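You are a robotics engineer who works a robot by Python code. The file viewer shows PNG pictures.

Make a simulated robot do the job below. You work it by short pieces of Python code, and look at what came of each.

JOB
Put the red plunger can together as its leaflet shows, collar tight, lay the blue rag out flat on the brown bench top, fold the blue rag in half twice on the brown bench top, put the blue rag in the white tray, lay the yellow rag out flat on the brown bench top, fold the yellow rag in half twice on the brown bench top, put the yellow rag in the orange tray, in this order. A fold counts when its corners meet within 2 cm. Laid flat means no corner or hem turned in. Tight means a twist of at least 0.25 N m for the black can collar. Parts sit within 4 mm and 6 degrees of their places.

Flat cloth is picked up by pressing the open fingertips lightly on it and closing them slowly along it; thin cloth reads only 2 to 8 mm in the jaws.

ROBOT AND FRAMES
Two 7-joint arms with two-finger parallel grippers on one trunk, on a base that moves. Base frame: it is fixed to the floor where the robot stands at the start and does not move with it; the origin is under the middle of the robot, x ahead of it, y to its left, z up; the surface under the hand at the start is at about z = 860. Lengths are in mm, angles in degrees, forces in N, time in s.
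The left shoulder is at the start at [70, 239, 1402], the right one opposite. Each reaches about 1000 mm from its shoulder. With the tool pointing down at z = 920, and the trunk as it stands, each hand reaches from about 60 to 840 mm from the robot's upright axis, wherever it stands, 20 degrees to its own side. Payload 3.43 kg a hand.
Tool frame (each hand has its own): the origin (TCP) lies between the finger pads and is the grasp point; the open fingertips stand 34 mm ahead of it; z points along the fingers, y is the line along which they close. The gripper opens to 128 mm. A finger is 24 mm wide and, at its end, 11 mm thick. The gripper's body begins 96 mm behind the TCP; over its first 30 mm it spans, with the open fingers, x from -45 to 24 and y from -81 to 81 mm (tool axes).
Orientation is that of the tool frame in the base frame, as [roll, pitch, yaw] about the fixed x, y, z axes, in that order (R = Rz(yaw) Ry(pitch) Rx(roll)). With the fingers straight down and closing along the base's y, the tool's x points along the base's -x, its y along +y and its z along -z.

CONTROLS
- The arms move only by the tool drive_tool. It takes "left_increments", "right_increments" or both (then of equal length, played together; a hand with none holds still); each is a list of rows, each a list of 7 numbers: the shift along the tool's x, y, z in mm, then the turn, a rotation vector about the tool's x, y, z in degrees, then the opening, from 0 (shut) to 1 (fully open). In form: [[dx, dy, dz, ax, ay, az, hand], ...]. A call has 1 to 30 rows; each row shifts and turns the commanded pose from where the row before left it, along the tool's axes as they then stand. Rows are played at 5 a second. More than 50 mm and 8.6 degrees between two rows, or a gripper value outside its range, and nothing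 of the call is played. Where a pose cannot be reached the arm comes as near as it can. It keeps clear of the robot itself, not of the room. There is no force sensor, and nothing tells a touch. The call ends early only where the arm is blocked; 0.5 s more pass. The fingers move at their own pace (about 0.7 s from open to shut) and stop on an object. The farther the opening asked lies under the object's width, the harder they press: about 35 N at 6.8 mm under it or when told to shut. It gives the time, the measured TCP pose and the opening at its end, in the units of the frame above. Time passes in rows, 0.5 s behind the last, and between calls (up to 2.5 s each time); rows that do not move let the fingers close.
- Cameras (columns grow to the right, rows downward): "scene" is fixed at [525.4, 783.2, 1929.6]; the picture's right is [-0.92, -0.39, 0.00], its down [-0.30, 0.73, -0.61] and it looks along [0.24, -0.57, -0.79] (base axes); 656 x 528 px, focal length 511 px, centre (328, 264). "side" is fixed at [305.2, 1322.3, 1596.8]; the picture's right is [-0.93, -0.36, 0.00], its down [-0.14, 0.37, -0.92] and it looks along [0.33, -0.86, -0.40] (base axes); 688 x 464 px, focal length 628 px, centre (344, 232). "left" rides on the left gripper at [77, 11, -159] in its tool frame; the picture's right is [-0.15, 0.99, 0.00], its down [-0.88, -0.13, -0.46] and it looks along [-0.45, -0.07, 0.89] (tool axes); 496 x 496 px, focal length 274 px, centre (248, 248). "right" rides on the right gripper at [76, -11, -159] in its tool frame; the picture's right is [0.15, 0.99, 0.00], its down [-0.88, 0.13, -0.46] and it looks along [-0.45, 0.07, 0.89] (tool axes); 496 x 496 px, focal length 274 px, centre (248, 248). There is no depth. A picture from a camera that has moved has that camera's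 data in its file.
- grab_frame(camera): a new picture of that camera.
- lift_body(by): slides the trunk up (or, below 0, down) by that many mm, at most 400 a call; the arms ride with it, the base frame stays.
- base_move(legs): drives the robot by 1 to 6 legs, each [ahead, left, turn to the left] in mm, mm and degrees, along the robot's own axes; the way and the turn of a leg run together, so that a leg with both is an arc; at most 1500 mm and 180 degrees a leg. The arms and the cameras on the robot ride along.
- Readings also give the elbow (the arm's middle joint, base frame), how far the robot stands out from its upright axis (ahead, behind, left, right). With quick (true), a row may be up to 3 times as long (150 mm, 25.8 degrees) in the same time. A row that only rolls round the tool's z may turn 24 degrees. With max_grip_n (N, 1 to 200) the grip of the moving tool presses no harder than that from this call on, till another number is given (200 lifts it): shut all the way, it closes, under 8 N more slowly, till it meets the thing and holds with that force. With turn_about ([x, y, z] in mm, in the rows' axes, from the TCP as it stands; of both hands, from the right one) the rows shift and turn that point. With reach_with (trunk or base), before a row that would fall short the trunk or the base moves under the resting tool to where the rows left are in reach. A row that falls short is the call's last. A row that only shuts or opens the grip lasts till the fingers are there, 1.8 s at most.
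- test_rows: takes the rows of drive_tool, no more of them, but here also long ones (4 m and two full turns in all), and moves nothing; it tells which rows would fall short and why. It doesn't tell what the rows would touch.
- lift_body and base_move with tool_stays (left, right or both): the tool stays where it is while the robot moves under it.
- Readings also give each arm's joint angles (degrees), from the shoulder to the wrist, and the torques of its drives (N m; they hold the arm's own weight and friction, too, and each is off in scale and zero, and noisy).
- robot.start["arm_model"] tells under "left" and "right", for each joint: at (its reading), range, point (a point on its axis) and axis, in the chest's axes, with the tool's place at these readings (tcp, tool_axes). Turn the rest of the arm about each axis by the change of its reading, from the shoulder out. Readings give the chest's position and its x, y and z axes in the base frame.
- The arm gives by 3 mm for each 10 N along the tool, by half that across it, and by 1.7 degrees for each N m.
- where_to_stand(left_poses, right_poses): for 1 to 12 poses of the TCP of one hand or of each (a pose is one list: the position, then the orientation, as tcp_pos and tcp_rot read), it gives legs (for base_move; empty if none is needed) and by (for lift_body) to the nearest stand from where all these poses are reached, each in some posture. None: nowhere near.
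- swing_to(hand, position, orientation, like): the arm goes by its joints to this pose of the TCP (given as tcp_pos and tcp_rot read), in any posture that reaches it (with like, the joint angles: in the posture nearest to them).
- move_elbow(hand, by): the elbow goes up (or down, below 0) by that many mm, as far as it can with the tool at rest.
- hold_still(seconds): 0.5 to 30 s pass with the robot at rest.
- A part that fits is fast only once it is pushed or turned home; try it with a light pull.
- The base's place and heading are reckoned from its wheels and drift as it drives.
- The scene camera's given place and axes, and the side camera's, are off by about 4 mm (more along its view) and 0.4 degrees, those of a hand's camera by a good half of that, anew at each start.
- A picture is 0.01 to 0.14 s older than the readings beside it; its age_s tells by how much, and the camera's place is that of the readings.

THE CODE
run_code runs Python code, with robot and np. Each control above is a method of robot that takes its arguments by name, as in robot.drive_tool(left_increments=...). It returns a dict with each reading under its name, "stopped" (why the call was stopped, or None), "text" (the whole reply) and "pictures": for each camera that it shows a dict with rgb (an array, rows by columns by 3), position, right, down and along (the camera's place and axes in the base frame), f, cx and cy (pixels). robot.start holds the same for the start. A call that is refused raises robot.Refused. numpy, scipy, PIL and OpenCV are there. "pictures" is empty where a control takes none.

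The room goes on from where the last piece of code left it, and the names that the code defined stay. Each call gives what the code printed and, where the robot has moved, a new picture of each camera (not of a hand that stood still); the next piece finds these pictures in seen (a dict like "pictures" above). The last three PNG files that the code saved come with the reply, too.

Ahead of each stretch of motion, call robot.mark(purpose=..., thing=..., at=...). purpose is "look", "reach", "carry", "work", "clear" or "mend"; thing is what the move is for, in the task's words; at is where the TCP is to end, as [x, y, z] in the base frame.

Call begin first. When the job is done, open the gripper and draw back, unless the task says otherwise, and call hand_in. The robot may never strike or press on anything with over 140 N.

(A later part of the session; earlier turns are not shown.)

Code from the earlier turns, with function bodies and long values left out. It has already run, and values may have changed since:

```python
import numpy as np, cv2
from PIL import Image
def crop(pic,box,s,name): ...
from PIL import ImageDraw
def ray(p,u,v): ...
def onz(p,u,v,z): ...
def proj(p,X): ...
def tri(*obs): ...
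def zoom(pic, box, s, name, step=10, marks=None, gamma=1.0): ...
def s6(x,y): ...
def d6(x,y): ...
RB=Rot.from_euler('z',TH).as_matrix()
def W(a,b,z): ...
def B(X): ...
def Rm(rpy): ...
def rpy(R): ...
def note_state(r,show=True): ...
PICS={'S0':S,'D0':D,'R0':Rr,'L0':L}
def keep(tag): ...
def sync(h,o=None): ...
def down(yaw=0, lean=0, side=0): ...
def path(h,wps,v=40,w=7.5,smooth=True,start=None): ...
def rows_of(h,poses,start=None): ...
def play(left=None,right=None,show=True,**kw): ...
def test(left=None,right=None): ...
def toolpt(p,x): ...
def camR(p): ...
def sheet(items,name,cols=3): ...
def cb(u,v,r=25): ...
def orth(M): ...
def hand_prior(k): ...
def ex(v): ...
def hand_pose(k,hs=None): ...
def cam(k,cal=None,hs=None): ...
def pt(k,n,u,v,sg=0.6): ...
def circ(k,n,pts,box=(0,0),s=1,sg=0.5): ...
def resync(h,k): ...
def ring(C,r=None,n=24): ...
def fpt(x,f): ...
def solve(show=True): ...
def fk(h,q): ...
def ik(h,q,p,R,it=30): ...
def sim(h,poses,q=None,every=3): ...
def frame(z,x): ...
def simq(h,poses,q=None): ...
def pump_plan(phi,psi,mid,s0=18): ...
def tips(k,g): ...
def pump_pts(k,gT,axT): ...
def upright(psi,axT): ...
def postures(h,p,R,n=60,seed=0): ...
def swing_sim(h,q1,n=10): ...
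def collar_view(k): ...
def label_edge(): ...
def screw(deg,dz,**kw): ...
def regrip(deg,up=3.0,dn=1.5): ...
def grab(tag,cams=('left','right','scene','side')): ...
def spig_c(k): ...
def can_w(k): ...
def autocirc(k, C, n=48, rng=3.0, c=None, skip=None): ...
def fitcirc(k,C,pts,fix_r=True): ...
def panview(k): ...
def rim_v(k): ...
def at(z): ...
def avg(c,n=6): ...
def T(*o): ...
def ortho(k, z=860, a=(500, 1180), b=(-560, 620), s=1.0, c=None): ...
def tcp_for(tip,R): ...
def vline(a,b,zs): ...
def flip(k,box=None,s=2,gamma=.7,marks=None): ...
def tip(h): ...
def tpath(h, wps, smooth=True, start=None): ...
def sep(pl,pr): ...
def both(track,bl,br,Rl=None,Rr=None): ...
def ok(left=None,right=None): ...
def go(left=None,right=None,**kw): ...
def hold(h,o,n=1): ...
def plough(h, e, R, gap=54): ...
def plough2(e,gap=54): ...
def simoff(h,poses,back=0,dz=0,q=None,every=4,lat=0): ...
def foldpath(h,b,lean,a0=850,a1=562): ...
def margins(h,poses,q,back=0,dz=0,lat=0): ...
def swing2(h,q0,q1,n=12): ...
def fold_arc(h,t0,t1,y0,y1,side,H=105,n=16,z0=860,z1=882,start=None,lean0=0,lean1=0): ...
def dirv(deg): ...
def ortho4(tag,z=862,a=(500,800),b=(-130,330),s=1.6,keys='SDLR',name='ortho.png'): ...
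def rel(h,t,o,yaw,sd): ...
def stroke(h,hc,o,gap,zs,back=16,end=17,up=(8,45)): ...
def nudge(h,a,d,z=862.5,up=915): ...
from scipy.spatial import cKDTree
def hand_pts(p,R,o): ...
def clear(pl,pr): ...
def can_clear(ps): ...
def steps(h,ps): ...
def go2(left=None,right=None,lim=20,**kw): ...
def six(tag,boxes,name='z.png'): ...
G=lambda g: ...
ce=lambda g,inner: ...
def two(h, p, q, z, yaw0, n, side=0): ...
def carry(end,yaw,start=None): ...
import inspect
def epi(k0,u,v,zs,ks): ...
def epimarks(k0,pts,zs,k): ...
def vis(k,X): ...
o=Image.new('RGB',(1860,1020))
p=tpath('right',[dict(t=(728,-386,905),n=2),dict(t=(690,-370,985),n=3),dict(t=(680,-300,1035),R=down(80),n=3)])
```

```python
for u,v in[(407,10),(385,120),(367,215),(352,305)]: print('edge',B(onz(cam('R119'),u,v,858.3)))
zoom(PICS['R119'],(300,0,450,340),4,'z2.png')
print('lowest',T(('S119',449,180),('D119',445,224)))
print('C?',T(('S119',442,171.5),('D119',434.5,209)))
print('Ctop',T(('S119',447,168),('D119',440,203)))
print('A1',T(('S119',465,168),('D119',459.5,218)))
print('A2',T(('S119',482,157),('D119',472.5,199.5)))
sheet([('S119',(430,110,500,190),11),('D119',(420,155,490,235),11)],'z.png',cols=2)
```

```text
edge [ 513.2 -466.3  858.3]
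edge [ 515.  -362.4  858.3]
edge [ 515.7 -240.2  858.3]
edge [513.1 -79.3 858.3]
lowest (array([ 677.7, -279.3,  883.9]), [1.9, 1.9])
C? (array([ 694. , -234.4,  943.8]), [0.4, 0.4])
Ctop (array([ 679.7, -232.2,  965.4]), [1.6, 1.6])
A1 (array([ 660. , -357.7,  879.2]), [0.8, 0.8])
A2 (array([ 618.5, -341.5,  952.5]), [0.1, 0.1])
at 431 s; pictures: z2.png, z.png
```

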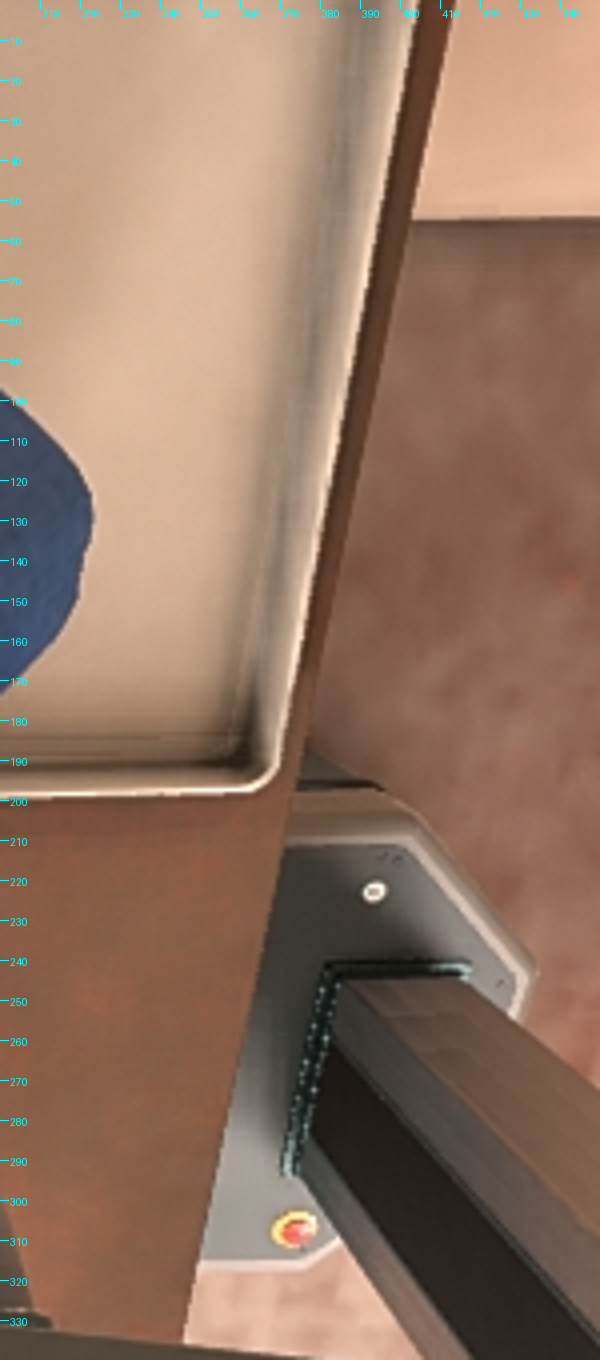

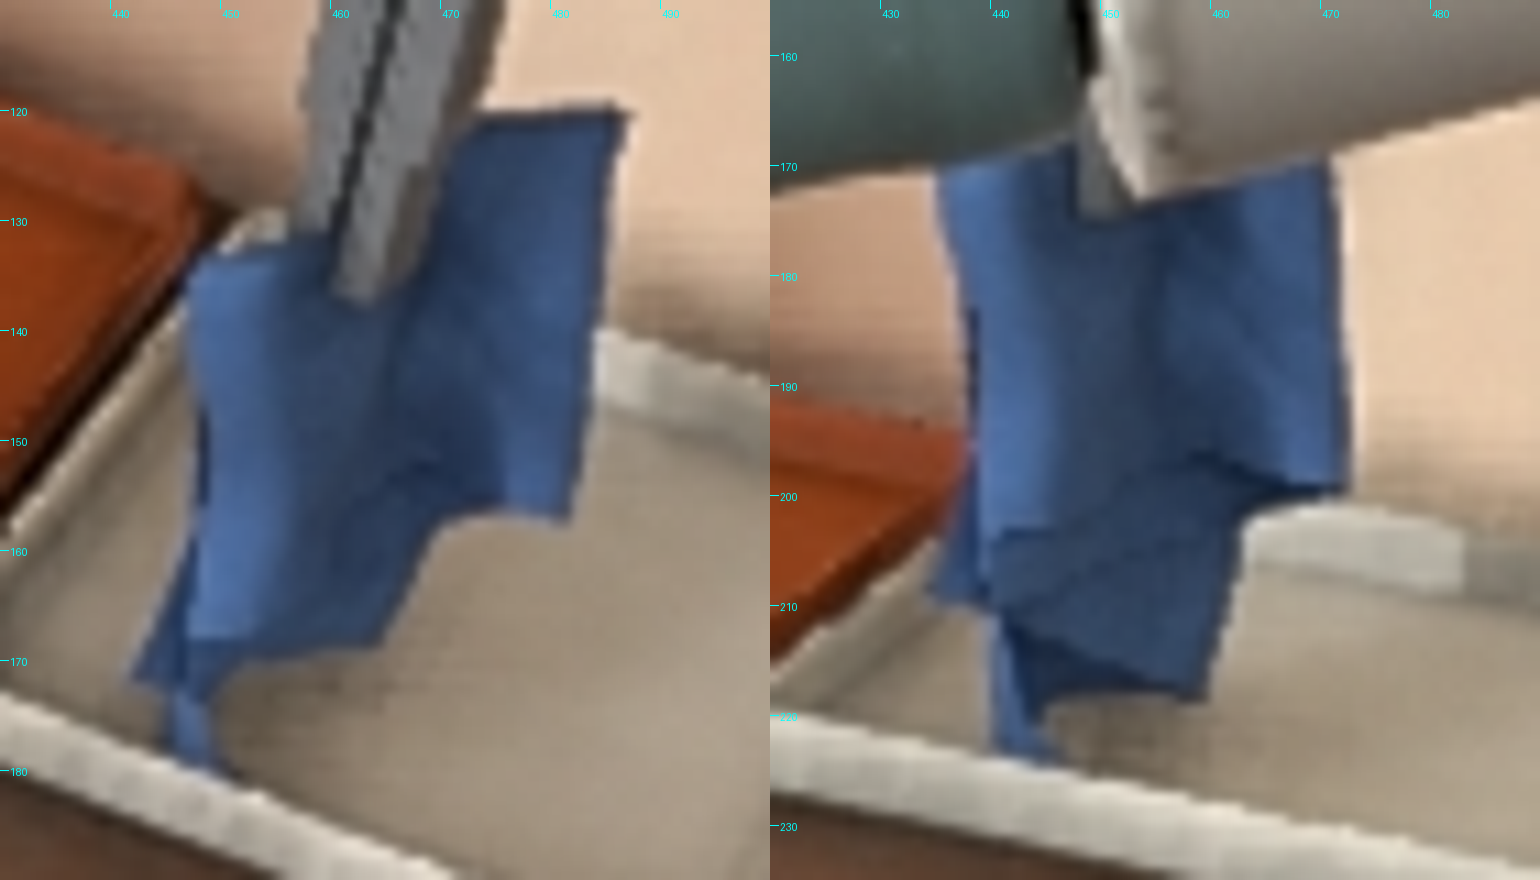

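```python
for t in range(30,96):
    s=str(t)
    for h in 'LR':
        p=PICS.get(h+s)
        if p is not None and 'tcp' in p: s2='%s %s z%s y%s'%(h,B(p['tcp']+34*p['Rt'][:,2]).round(),(RB.T@p['Rt'][:,2]).round(2),(RB.T@p['Rt'][:,1]).round(2))
        else: s2=h+' -'
        print(t if h=='L' else '  |',s2,end='' if h=='L' else '\n')
ts=[t for t in range(30,96) if 'S%d'%t in PICS]
def contact(ts,name,box=(200,40,520,400),s=.72):
    ims=[]
    for t in ts:
        im=Image.fromarray(PICS['S%d'%t]['rgb']).crop(box);im=im.resize((int(im.width*s),int(im.height*s)));ImageDraw.Draw(im).text((3,3),str(t),fill=(0,255,255));ims.append(im)
    w,h=ims[0].size;c=8;o=Image.new('RGB',(w*c,h*((len(ims)+c-1)//c)))
    for i,im in enumerate(ims):o.paste(im,((i%c)*w,(i//c)*h))
    o.save(name)
contact(ts[:32],'z.png');contact(ts[32:],'z2.png')
```

```text
30 L [ 740.  662. 1104.] z[ 0. -0. -1.] y[-0.  1. -0.]  | R [ 637.  446. 1061.] z[ 0.  0. -1.] y[-0.76  0.64 -0.  ]
31 L [ 739.  662. 1105.] z[ 0. -0. -1.] y[-0.  1. -0.]  | R [ 638.  444. 1035.] z[ 0.    0.01 -1.  ] y[-0.76  0.64 -0.  ]
32 L [946. 225. 951.] z[ 0.34  0.   -0.94] y[-0.  1.  0.]  | R [ 728.  -70. 1054.] z[ 0.  0. -1.] y[0. 1. 0.]
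33 L [996. 221. 866.] z[ 0.34 -0.   -0.94] y[ 0.  1. -0.]  | R -
34 L [996. 222. 866.] z[ 0.34 -0.   -0.94] y[0.01 1.   0.  ]  | R -
35 L [ 780.  214. 1256.] z[-0. -0. -1.] y[ 0.01  1.   -0.  ]  | R [ 728.  -69. 1054.] z[ 0.  0. -1.] y[0. 1. 0.]
36 L [ 780.  214. 1256.] z[-0. -0. -1.] y[ 0.01  1.   -0.  ]  | R [ 728.  -69. 1054.] z[ 0.  0. -1.] y[0. 1. 0.]
37 L [ 781.  214. 1256.] z[ 0. -0. -1.] y[ 0.01  1.   -0.  ]  | R [ 776.   84. 1025.] z[ 0.    0.95 -0.31] y[-1.  0.  0.]
38 L [ 781.  214. 1256.] z[ 0. -0. -1.] y[ 0.01  1.   -0.  ]  | R [ 776.   84. 1025.] z[ 0.    0.95 -0.31] y[-1.  0.  0.]
39 L -  | R -
40 L [ 801.  216. 1256.] z[-0. -0. -1.] y[-0.87 -0.49  0.  ]  | R [ 776.   84. 1025.] z[ 0.    0.95 -0.31] y[-1.  0.  0.]
41 L -  | R [ 776.   84. 1025.] z[ 0.    0.95 -0.31] y[-1.  0.  0.]
42 L [ 801.  216. 1256.] z[-0. -0. -1.] y[-0.87 -0.5   0.  ]  | R [ 741.  236. 1074.] z[ 0.24  0.92 -0.31] y[-0.97  0.26 -0.  ]
43 L [ 802.  217. 1255.] z[-0. -0. -1.] y[-0.87 -0.5   0.  ]  | R [ 757.  287. 1057.] z[ 0.24  0.92 -0.31] y[-0.97  0.26 -0.  ]
44 L [ 802.  216. 1255.] z[-0. -0. -1.] y[-0.87 -0.5   0.  ]  | R [ 758.  292. 1059.] z[ 0.24  0.92 -0.3 ] y[-0.97  0.25 -0.  ]
45 L [ 700.  238. 1201.] z[-0. -0. -1.] y[ 0.85 -0.53 -0.  ]  | R [ 701.   28. 1201.] z[ 0.01 -0.   -1.  ] y[-1.   -0.   -0.01]
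46 L [ 574.  240. 1166.] z[-0.01  0.   -1.  ] y[ 0.74 -0.68 -0.01]  | R [ 579.   28. 1167.] z[ 0.  0. -1.] y[-1. -0. -0.]
47 L [878. 240. 868.] z[ 0.01  0.   -1.  ] y[ 0.73 -0.69  0.  ]  | R [875.  29. 867.] z[ 0.  0. -1.] y[-1. -0. -0.]
48 L [870. 259. 986.] z[ 0.  0. -1.] y[ 0.73 -0.69  0.  ]  | R [875.  29. 867.] z[ 0.  0. -1.] y[-1. -0. -0.]
49 L [896. 232. 861.] z[-0.  0. -1.] y[ 0.72 -0.69 -0.  ]  | R -
50 L [897. 232. 862.] z[ 0. -0. -1.] y[ 0.72 -0.69  0.  ]  | R -
51 L [894. 233. 893.] z[-0. -0. -1.] y[ 0.72 -0.69  0.  ]  | R -
52 L [880. 276. 905.] z[ 0.    0.01 -1.  ] y[ 0.82 -0.57 -0.  ]  | R [876.  29. 867.] z[ 0.  0. -1.] y[-1. -0. -0.]
53 L [ 863.  229. 1189.] z[ 0.    0.01 -1.  ] y[ 0.82 -0.57 -0.  ]  | R [ 865.  -43. 1165.] z[ 0.  0. -1.] y[-1. -0. -0.]
54 L [571. 228. 869.] z[-0. -0. -1.] y[ 0.69 -0.72  0.  ]  | R [596. -42. 867.] z[ 0.  0. -1.] y[-1. -0. -0.]
55 L [ 720.  248. 1014.] z[ 0. -0. -1.] y[-1.   -0.09  0.  ]  | R [ 718.  -38. 1016.] z[-0.  0. -1.] y[-1. -0.  0.]
56 L [ 720.  248. 1014.] z[ 0. -0. -1.] y[-1.   -0.09  0.  ]  | R [ 718.  -38. 1016.] z[-0.  0. -1.] y[-1. -0.  0.]
57 L [578. 191. 883.] z[ 0.  0. -1.] y[-0.99 -0.1  -0.  ]  | R [603. -48. 885.] z[ 0. -0. -1.] y[-0.99 -0.11  0.  ]
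58 L [506. 183. 869.] z[ 0.  0. -1.] y[-0.99 -0.1  -0.  ]  | R [532. -53. 871.] z[ 0. -0. -1.] y[-0.99 -0.11  0.  ]
59 L [496. 251. 867.] z[ 0. -0. -1.] y[-0.99 -0.1  -0.  ]  | R [532. -53. 871.] z[ 0. -0. -1.] y[-0.99 -0.11  0.  ]
60 L [784. 262. 934.] z[-0. -0. -1.] y[ 0.61  0.79 -0.  ]  | R [ 761. -150.  940.] z[-0.  0. -1.] y[-0.79  0.61  0.  ]
61 L [855. 257. 861.] z[-0.01 -0.01 -1.  ] y[ 0.66  0.75 -0.01]  | R [876. -28. 862.] z[-0.01  0.   -1.  ] y[-0.76  0.65  0.01]
62 L [856. 257. 929.] z[-0. -0. -1.] y[ 0.66  0.75 -0.  ]  | R [876. -29. 930.] z[-0. -0. -1.] y[-0.75  0.66  0.  ]
63 L [602. 207. 900.] z[ 0. -0. -1.] y[ 0.18  0.98 -0.  ]  | R [876. -29. 930.] z[-0. -0. -1.] y[-0.75  0.66  0.  ]
64 L [575. 220. 905.] z[-0. -0. -1.] y[ 0.17  0.98 -0.01]  | R [876. -29. 930.] z[-0. -0. -1.] y[-0.75  0.66  0.  ]
65 L [849. 250. 878.] z[ 0.  0. -1.] y[0.65 0.76 0.  ]  | R [868. -23. 880.] z[-0.  0. -1.] y[-0.75  0.66  0.  ]
66 L [838. 238. 861.] z[ 0.    0.01 -1.  ] y[0.65 0.76 0.01]  | R [853. -11. 861.] z[ 0.  0. -1.] y[-0.75  0.66 -0.  ]
67 L [606. 222. 887.] z[ 0.44 -0.37 -0.82] y[ 0.62 -0.53  0.57]  | R [630. -25. 885.] z[ 0.37  0.44 -0.82] y[-0.53 -0.62 -0.57]
68 L [588. 233. 925.] z[ 0.  0. -1.] y[ 0.76 -0.65  0.  ]  | R [615. -41. 926.] z[-0. -0. -1.] y[-0.65 -0.76  0.  ]
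69 L [588. 233. 925.] z[ 0.  0. -1.] y[ 0.76 -0.65  0.  ]  | R [598. -36. 921.] z[-0. -0. -1.] y[-0.65 -0.76  0.  ]
70 L [587. 227. 915.] z[ 0.  0. -1.] y[ 0.76 -0.65  0.  ]  | R [601. -27. 914.] z[-0. -0. -1.] y[-0.65 -0.76  0.  ]
71 L [578. 238. 884.] z[ 0.14  0.16 -0.98] y[ 0.76 -0.65 -0.  ]  | R [681. 246. 889.] z[-0.37 -0.03 -0.93] y[ 0.08 -1.    0.  ]
72 L [591. 226. 864.] z[ 0.14  0.16 -0.98] y[ 0.76 -0.65 -0.  ]  | R [683. 223. 867.] z[-0.38 -0.03 -0.93] y[ 0.08 -1.   -0.  ]
73 L [597. 156. 954.] z[ 0.15  0.08 -0.99] y[ 0.36 -0.93 -0.02]  | R [687. 156. 956.] z[-0.38 -0.   -0.93] y[ 0.07 -1.   -0.03]
74 L [605. -19. 891.] z[ 0.36  0.3  -0.88] y[-0.54 -0.7  -0.46]  | R [698. -12. 893.] z[-0.35  0.55 -0.76] y[-0.15 -0.83 -0.53]
75 L [594. -26. 935.] z[ 0.11 -0.09 -0.99] y[-0.65 -0.76 -0.01]  | R [711. -43. 939.] z[-0.31 -0.03 -0.95] y[ 0.08 -1.    0.  ]
76 L [ 739.  299. 1010.] z[-0. -0. -1.] y[ 0.77 -0.64  0.  ]  | R [675. 113. 900.] z[-0.01 -0.   -1.  ] y[-1.   -0.04  0.01]
77 L [ 739.  299. 1010.] z[-0. -0. -1.] y[ 0.77 -0.64  0.  ]  | R [659. 112. 863.] z[ 0.  0. -1.] y[-1.   -0.03 -0.  ]
78 L [ 738.  299. 1010.] z[-0. -0. -1.] y[ 0.77 -0.64  0.  ]  | R [676. 123. 863.] z[-0.   -0.01 -1.  ] y[-0.98 -0.21  0.  ]
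79 L [ 737.  299. 1011.] z[ 0. -0. -1.] y[ 0.77 -0.64  0.  ]  | R [683. 131. 860.] z[-0. -0. -1.] y[-0.96 -0.27  0.01]
80 L [ 738.  299. 1009.] z[-0. -0. -1.] y[ 0.77 -0.64  0.  ]  | R [670. 127. 861.] z[ 0.01 -0.   -1.  ] y[-0.96 -0.28 -0.01]
81 L [ 737.  299. 1009.] z[-0. -0. -1.] y[ 0.77 -0.64  0.  ]  | R [694. 133. 862.] z[ 0.01  0.   -1.  ] y[-0.96 -0.28 -0.01]
82 L [ 737.  299. 1010.] z[-0. -0. -1.] y[ 0.77 -0.64  0.  ]  | R [674. 127. 861.] z[-0.02 -0.   -1.  ] y[-1.   -0.07  0.02]
83 L [ 739.  298. 1010.] z[-0. -0. -1.] y[ 0.77 -0.64 -0.  ]  | R [577.  -3. 892.] z[-0.    0.57 -0.82] y[-0.   -0.82 -0.57]
84 L [ 739.  298. 1010.] z[-0. -0. -1.] y[ 0.77 -0.64 -0.  ]  | R [606. -31. 945.] z[ 0.  0. -1.] y[ 0. -1. -0.]
85 L [ 739.  298. 1010.] z[-0. -0. -1.] y[ 0.77 -0.64 -0.  ]  | R [613. -24. 939.] z[ 0. -0. -1.] y[-0. -1.  0.]
86 L [ 740.  298. 1010.] z[-0. -0. -1.] y[ 0.77 -0.64 -0.  ]  | R [602. -41. 940.] z[-0.01  0.   -1.  ] y[-0. -1. -0.]
87 L [ 740.  298. 1010.] z[-0. -0. -1.] y[ 0.77 -0.64 -0.  ]  | R [614. -72. 934.] z[-0.  0. -1.] y[ 0.19 -0.98 -0.  ]
88 L [ 738.  298. 1011.] z[ 0. -0. -1.] y[ 0.77 -0.64  0.  ]  | R [605. -25. 865.] z[ 0.01 -0.   -1.  ] y[ 0.19 -0.98  0.  ]
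89 L [ 739.  298. 1011.] z[-0. -0. -1.] y[ 0.77 -0.64 -0.  ]  | R [684. -71. 924.] z[-0. -0. -1.] y[-0.97 -0.26  0.  ]
90 L -  | R [686. -70. 863.] z[ 0.01  0.   -1.  ] y[-0.95 -0.32 -0.01]
91 L -  | R [683. -69. 863.] z[ 0.01  0.01 -1.  ] y[-0.95 -0.3  -0.01]
92 L [ 739.  299. 1011.] z[-0. -0. -1.] y[ 0.77 -0.64 -0.  ]  | R [610. -52. 929.] z[-0. -0. -1.] y[ 0.19 -0.98 -0.  ]
93 L [ 738.  298. 1010.] z[-0. -0. -1.] y[ 0.77 -0.64 -0.  ]  | R [618. -62. 933.] z[-0.  0. -1.] y[ 0.57 -0.82 -0.01]
94 L [ 739.  296. 1010.] z[-0. -0. -1.] y[ 0.77 -0.64 -0.  ]  | R [617. -65. 933.] z[-0.  0. -1.] y[ 0.57 -0.82 -0.01]
95 L -  | R [612. -77. 862.] z[ 0.01  0.   -1.  ] y[ 0.85 -0.53  0.01]
at 431 s; pictures: z.png, z2.png
```

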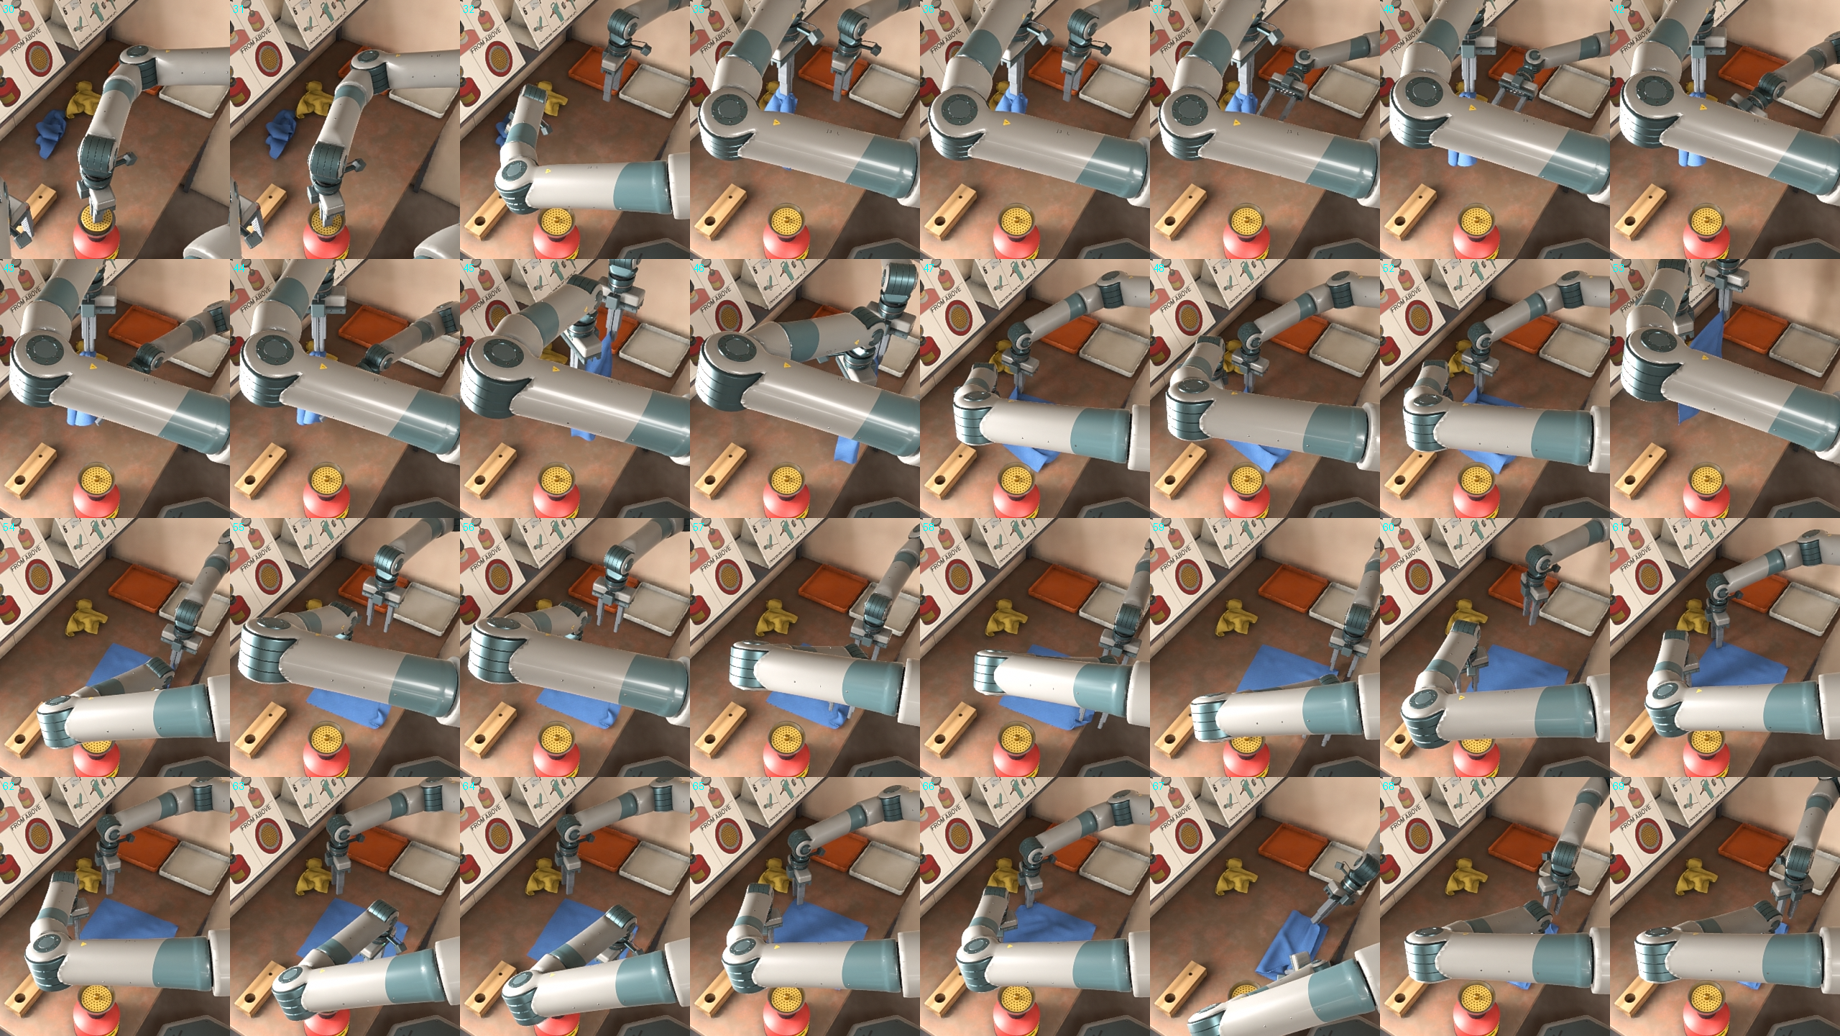

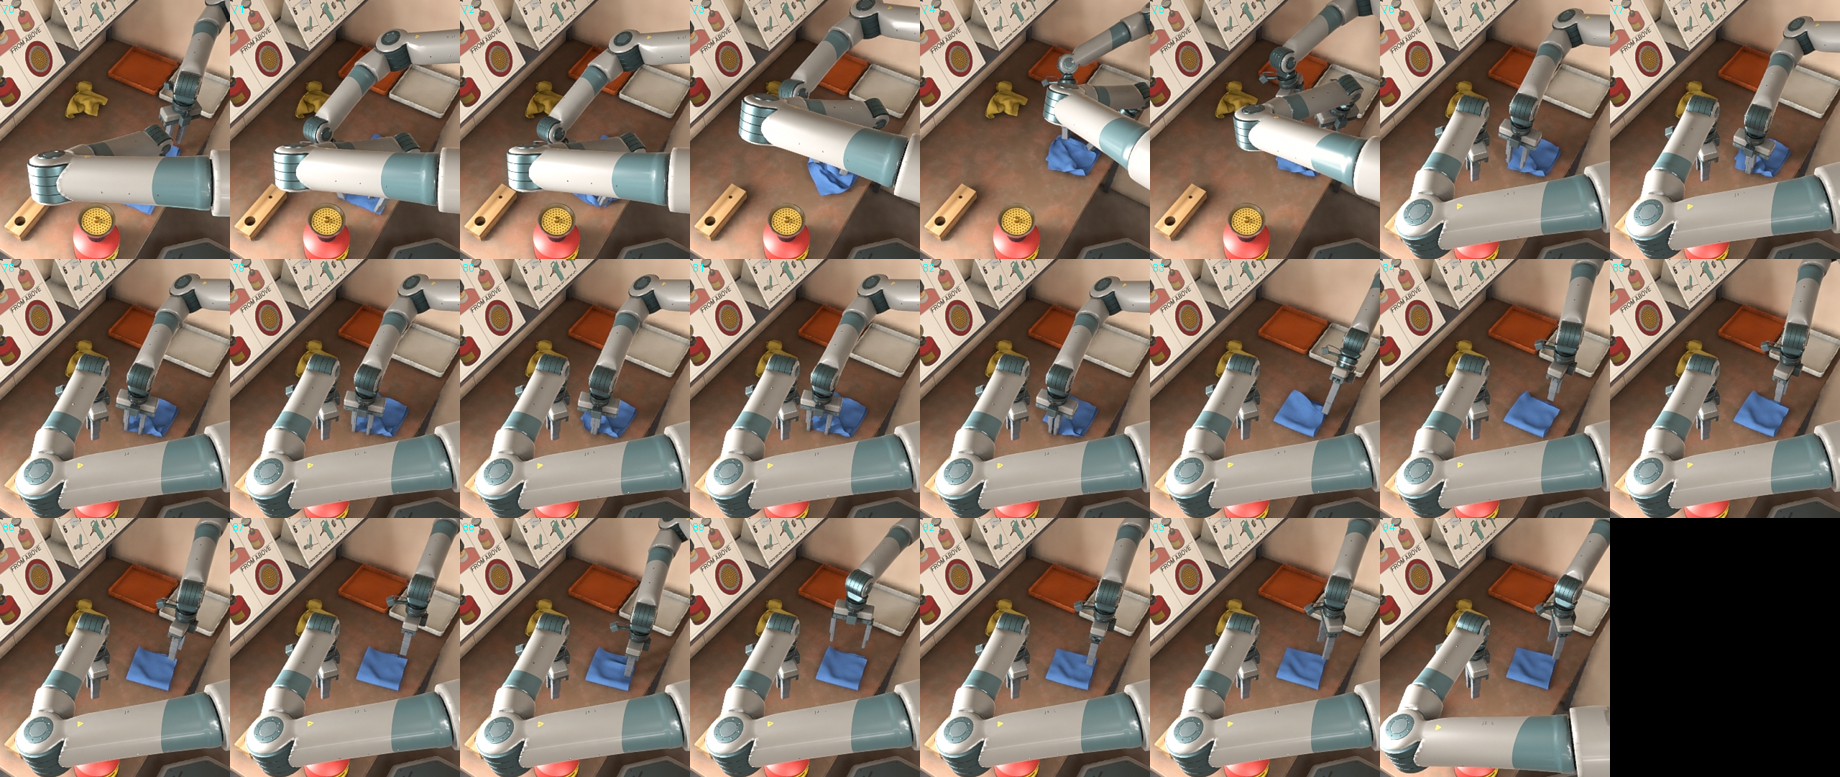

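```python
pr=tpath('right',[dict(t=(700,-200,1120),R=down(84),n=4),dict(t=(745,70,1235),R=down(90),n=9)])
q=sim('right',pr,every=3);print(simq('right',pr)[1:],steps('right',pr))
pl=tpath('left',[dict(t=(765,265,1060),R=down(255,35),n=6),dict(t=(760,200,1070),R=down(270,72),o=G(48),n=7)])
q=sim('left',pl,every=2);print(simq('left',pl)[1:],steps('left',pl))
print(min(clear(pl,pr)),min(can_clear(pl)))
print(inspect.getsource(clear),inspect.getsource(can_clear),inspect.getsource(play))
```

```text
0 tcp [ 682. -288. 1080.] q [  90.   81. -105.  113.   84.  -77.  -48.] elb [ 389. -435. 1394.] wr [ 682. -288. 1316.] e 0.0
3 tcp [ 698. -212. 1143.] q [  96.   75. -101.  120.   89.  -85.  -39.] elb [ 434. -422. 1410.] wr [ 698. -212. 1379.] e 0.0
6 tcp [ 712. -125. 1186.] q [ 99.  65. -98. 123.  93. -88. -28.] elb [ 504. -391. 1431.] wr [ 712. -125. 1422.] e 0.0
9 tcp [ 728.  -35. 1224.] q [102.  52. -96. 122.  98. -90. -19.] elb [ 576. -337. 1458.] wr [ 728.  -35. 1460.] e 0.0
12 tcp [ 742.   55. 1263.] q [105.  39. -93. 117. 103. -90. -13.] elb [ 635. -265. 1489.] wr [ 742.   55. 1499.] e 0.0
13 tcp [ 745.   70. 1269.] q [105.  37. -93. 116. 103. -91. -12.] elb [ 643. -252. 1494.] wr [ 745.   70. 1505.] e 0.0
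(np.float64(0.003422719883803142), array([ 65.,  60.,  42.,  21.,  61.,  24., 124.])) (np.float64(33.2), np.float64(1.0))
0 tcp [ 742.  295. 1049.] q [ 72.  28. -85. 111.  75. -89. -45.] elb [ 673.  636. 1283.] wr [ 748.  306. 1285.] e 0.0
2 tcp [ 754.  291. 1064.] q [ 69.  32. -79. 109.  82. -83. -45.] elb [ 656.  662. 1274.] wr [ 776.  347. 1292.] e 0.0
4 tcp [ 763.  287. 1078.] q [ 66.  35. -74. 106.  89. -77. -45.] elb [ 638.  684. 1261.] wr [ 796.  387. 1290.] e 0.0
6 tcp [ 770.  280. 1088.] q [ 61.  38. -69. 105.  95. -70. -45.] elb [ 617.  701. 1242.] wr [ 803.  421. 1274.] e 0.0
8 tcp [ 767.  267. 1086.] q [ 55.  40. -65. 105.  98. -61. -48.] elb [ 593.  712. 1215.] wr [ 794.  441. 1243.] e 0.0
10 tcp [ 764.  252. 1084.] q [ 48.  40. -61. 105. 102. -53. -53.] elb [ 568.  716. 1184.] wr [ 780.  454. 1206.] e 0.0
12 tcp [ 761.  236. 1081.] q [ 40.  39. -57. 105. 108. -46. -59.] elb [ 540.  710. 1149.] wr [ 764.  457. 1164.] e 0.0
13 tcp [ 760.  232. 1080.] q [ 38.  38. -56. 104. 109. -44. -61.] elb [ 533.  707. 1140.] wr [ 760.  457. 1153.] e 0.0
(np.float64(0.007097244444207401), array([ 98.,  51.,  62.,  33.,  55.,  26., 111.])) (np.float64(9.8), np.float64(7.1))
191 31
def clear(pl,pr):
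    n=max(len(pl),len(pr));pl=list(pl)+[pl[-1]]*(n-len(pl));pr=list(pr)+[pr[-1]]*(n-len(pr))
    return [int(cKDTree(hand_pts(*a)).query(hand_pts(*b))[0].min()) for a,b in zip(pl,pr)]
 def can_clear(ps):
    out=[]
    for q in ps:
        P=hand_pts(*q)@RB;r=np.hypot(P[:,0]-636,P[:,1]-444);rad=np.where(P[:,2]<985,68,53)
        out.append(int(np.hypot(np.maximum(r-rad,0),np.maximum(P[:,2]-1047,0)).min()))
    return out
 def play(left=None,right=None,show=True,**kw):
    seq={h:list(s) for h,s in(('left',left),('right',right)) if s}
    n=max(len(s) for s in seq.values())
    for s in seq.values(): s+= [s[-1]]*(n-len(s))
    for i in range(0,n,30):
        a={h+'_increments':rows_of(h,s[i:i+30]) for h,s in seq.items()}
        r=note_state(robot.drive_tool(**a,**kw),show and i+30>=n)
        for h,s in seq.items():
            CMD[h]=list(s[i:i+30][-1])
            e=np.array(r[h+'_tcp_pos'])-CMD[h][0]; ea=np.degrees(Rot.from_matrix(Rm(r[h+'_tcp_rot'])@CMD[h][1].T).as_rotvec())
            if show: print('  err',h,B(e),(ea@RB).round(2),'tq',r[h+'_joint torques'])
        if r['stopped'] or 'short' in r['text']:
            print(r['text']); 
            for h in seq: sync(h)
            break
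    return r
at 431 s; pictures: none, as the robot has not moved
```

```python
pr=tpath('right',[dict(t=(700,-210,1140),R=down(84),n=4),dict(t=(750,50,1280),R=down(90),n=9)])
pl=tpath('left',[dict(t=(770,255,1095),R=down(255,35),n=6),dict(t=(765,175,1115),R=down(270,72),o=G(48),n=7)])
print(simq('right',pr)[1:],simq('left',pl)[1:])
robot.mark(purpose='mend',thing='blue rag',at=list(pl[-1][0]))
go2(pl,pr)
grab(120)
print(proj(cam('S120'),W(750,50,1180)),proj(cam('D120'),W(750,50,1180)))
sheet([('L120',(0,0,496,496),1.9),('R120',(0,0,496,496),1.9)],'z.png',cols=2)
```

```text
(np.float64(0.004032647845022309), array([ 61.,  62.,  43.,  22.,  56.,  21., 124.])) (np.float64(0.004495045000793286), array([ 98.,  51.,  62.,  33.,  59.,  25., 121.]))
clear 188 can 47 [(np.float64(15.5), np.float64(7.1)), (np.float64(34.9), np.float64(1.0))]
t 434.5 stopped None
  left [788.6, 80.3, 1124.6] bench [ 764.5  209.4 1124.6] [179.8, 72.0, 80.6] gap 48.6 q [42.7, 36.9, -55.8, 108.8, 103.4, -43.8, -49.8] elb [ 556.  699. 1147.]
  right [748.7, -73.3, 1316.1] bench [ 750.5   51.3 1316.1] [179.6, 0.3, -99.4] gap 3.5 q [111.2, 39.5, -93.4, 113.4, 109.2, -92.6, -16.5] elb [ 621. -262. 1526.]
  err left [-0.5  2.  -0.9] [ 0.   -0.06  0.29] tq [13.92, 7.23, 12.6, 5.99, 0.5, 0.69, -0.16]
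  err right [0.5 1.3 2.1] [0.3 0.4 0.1] tq [23.44, -2.49, 9.19, -2.43, -0.16, 0.32, 0.0]
[383.92205627 156.58536385] [373.67414517 150.43713972]
at 435 s; pictures: scene, right, left, side, z.png
```

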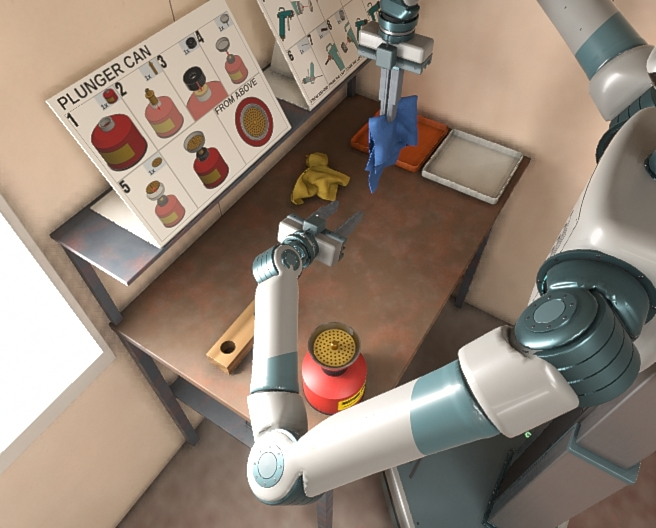

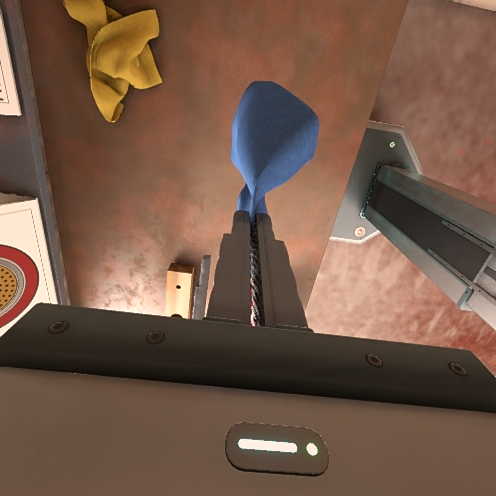

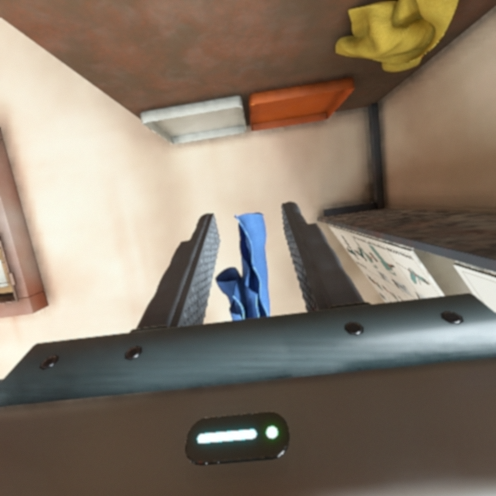

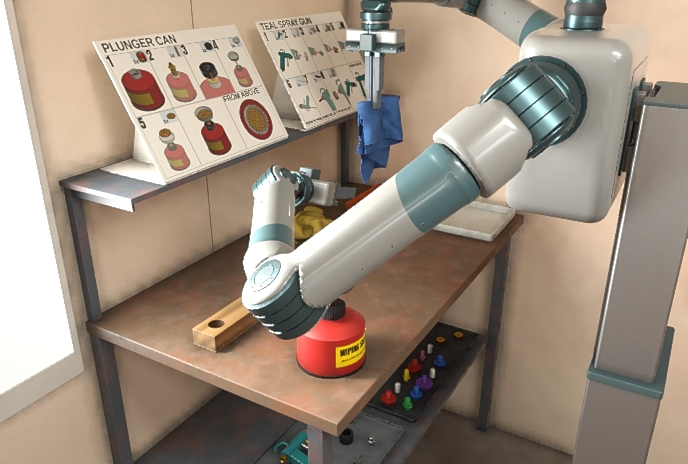

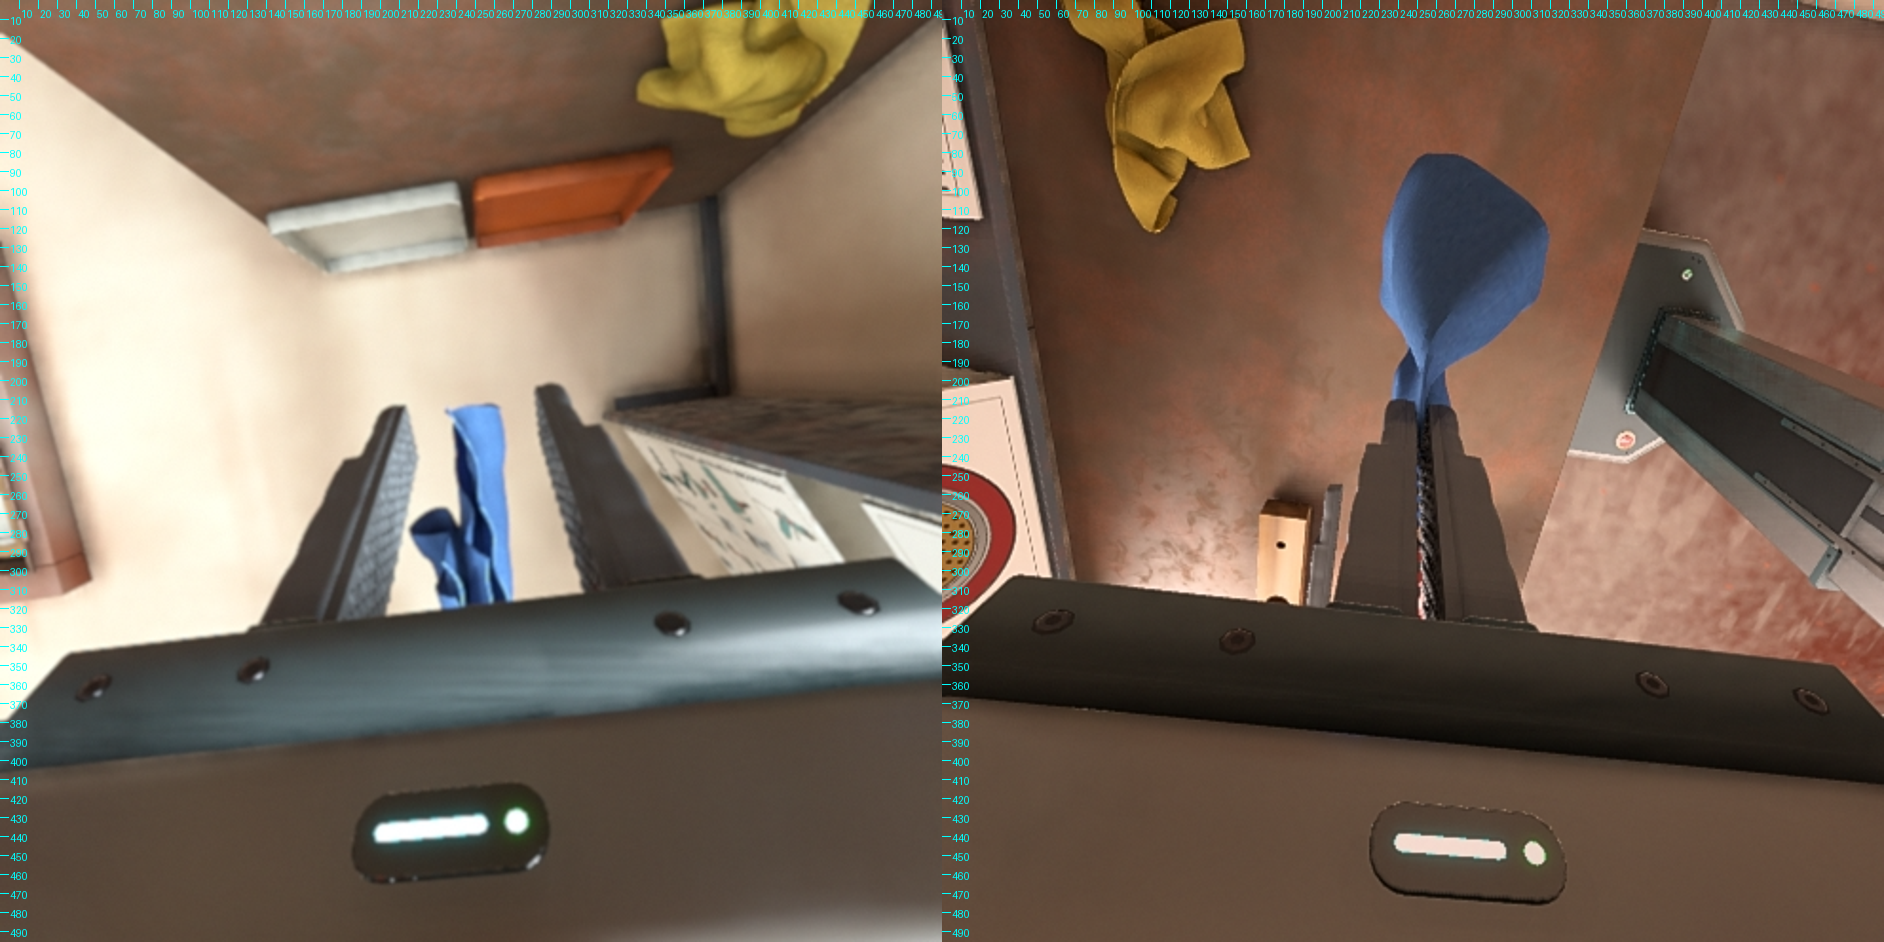

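```python
sheet([('S120',(355,90,430,200),8),('D120',(340,85,415,195),8),('L120',(205,200,285,325),7.2)],'z.png',cols=3)
```

```text
at 435 s; pictures: z.png
```

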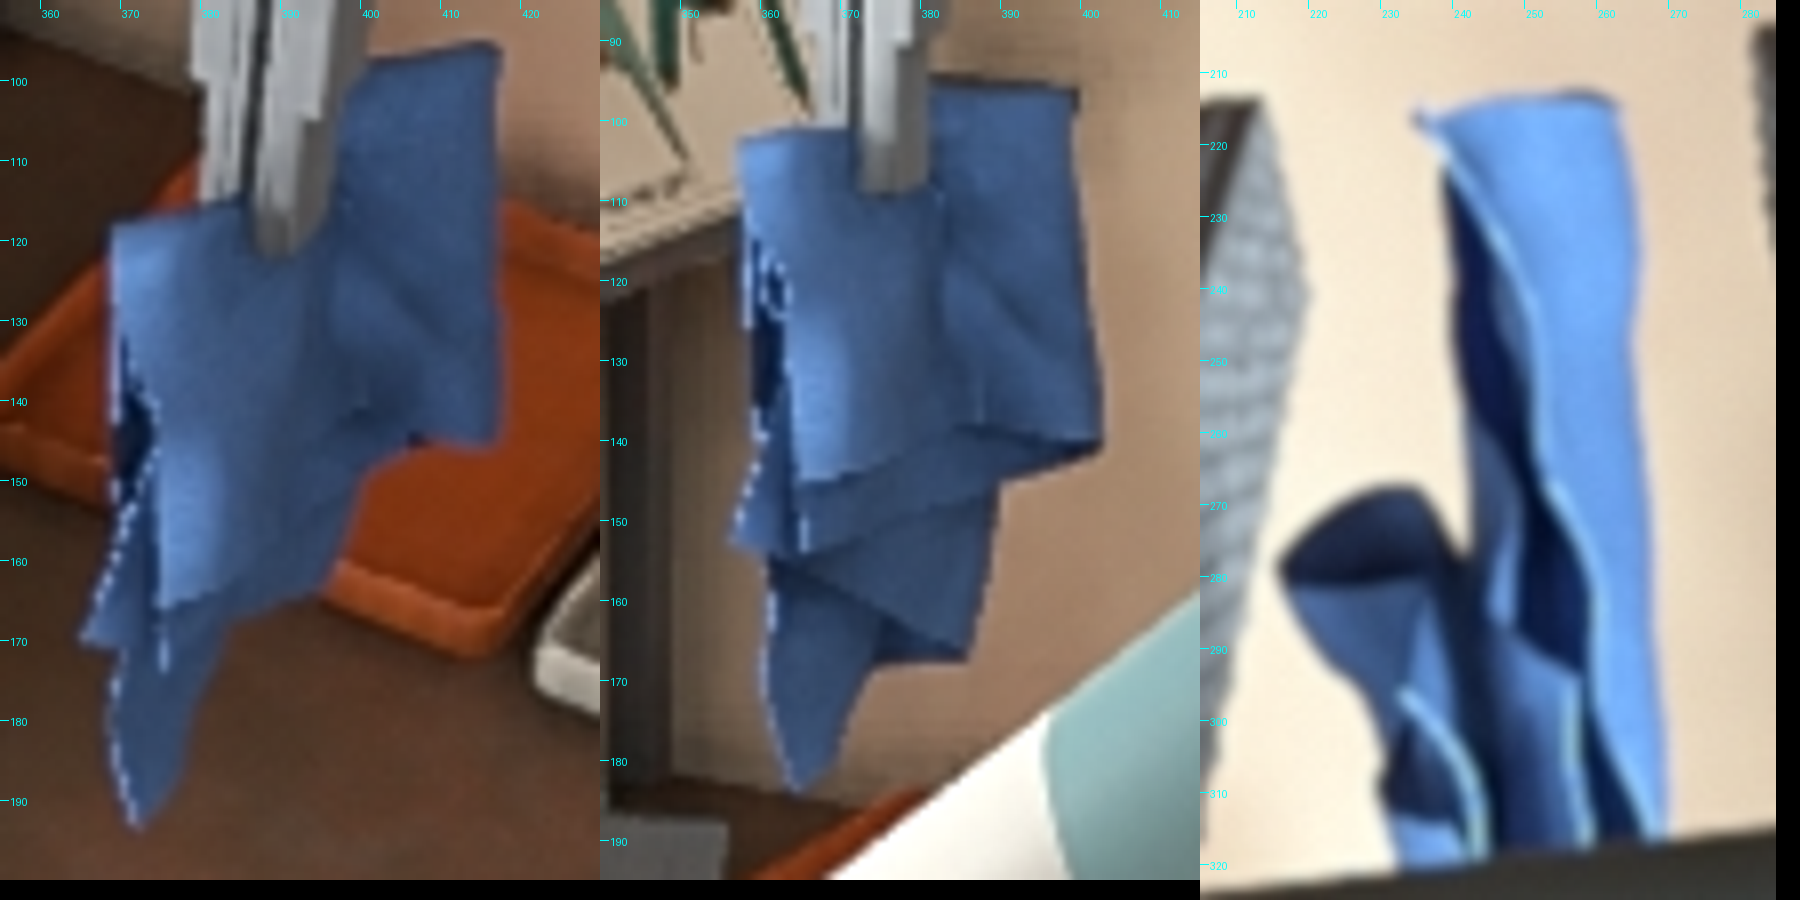

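```python
print('C1',T(('S120',372.5,193.5),('D120',365,184.5),('L120',234.5,215.5)))
print('A1',T(('S120',395,164),('D120',386,167.5)),proj(cam('L120'),W(*T(('S120',395,164),('D120',386,167.5))[0])))
print('C2',T(('S120',365,170),('D120',356,153)),proj(cam('L120'),W(*T(('S120',365,170),('D120',356,153))[0])))
print('C3',T(('S120',375.5,174),('D120',365.5,154)),'C4',T(('S120',375.5,166),('D120',365.5,145)))
def curve(k0,pts,k1,poly,zs=np.arange(860,1350,1.)):
    # for each pixel of k0, the depth at which it falls on the polyline of k1
    poly=np.array(poly,float);dense=np.concatenate([np.linspace(a,b,40) for a,b in zip(poly[:-1],poly[1:])])
    for u,v in pts:
        o,d=ray(cam(k0),u,v);ts=np.arange(100,2200,1.);X=o+ts[:,None]*d
        uv=proj(cam(k1),X);dd=cKDTree(dense).query(uv)[0];i=dd.argmin();print((u,v),B(X[i]),round(dd[i],1),uv[i].round(1))
print('hem to M');curve('D120',[(363,181),(361,174),(360.5,166),(361,158)],'L120',[(234.5,215.5),(240,222),(247,233),(251,245),(252,262),(259,280),(260,300),(267,315)])
print('hem to A1');curve('D120',[(368,181),(371,174),(374,168)],'S120',[(372.5,193.5),(377,187),(380,177),(383,168),(395,164)])
```

```text
C1 (array([ 746.6,   99. , 1109.6]), [0.2, 0.8, 1.0])
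A1 (array([ 7.4140e+02, -9.0000e-01,  1.1245e+03]), [1.0, 1.0]) [238.32776013 223.0694293 ]
C2 (array([ 759.6,  120. , 1189.9]), [0.4, 0.4]) [256.64519983 293.87804569]
C3 (array([ 734.1,  121. , 1191.5]), [0.6, 0.6]) C4 (array([ 735.6,  120.1, 1212.3]), [0.0, 0.0])
hem to M
(363, 181) [ 751.4   99.6 1116.9] 0.1 [239.4 221.3]
(361, 174) [ 757.9   98.2 1132.9] 0.1 [247.8 235.5]
(360.5, 166) [ 759.2   98.8 1152.8] 0.3 [251.7 253.9]
(361, 158) [ 760.1   95.2 1171.3] 0.1 [255. 270.]
hem to A1
(368, 181) [ 745.7   84.8 1113.5] 0.1 [375.9 188.6]
(371, 174) [ 749.4   62.6 1124.2] 0.0 [379.5 178.8]
(374, 168) [ 756.9   32.5 1130. ] 0.1 [383.  168.1]
at 435 s; pictures: none, as the robot has not moved
```

```python
pl=tpath('left',[dict(t=(753,115,1123),R=down(270,82),n=3),dict(t=(751,74,1124),R=down(270,85),o=G(36),n=3)])
print(simq('left',pl)[1:]);sim('left',pl,every=10)
go2(pl,None)
grab(121)
sheet([('S121',(340,120,430,230),7),('D121',(325,115,415,215),7),('L121',(190,170,310,325),5)],'z.png',cols=3)
```

```text
(np.float64(0.2847878271873567), array([103.,  47.,  92.,  36.,  57.,  72., 113.]))
0 tcp [ 763.  198. 1126.] q [ 42.  35. -55. 108. 104. -43. -52.] elb [ 557.  688. 1142.] wr [ 763.  424. 1192.] e 0.1
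6 tcp [ 751.  108. 1127.] q [ 37.  24. -55. 103. 106. -37. -59.] elb [ 555.  612. 1090.] wr [ 751.  343. 1148.] e 0.0
clear 144 can 43 [(np.float64(20.0), np.float64(3.3))]
t 437.0 stopped None
  left [757.6, -15.9, 1126.9] bench [ 749.8  109.4 1126.9] [-179.8, 85.2, 81.0] gap 36.8 q [36.6, 24.4, -55.1, 104.0, 104.9, -36.3, -58.0] elb [ 552.  617. 1091.]
  right [748.7, -73.6, 1315.9] bench [ 750.6   51.  1315.9] [179.6, 0.3, -99.4] gap 3.5 q [111.3, 39.5, -93.4, 113.3, 109.3, -92.7, -16.5] elb [ 623. -265. 1525.]
  err left [-1.2  1.5 -0.1] [-0.2   0.02  0.3 ] tq [13.44, 3.97, 10.87, 7.68, 0.48, 0.54, -0.07]
at 437 s; pictures: scene, left, side, z.png
```

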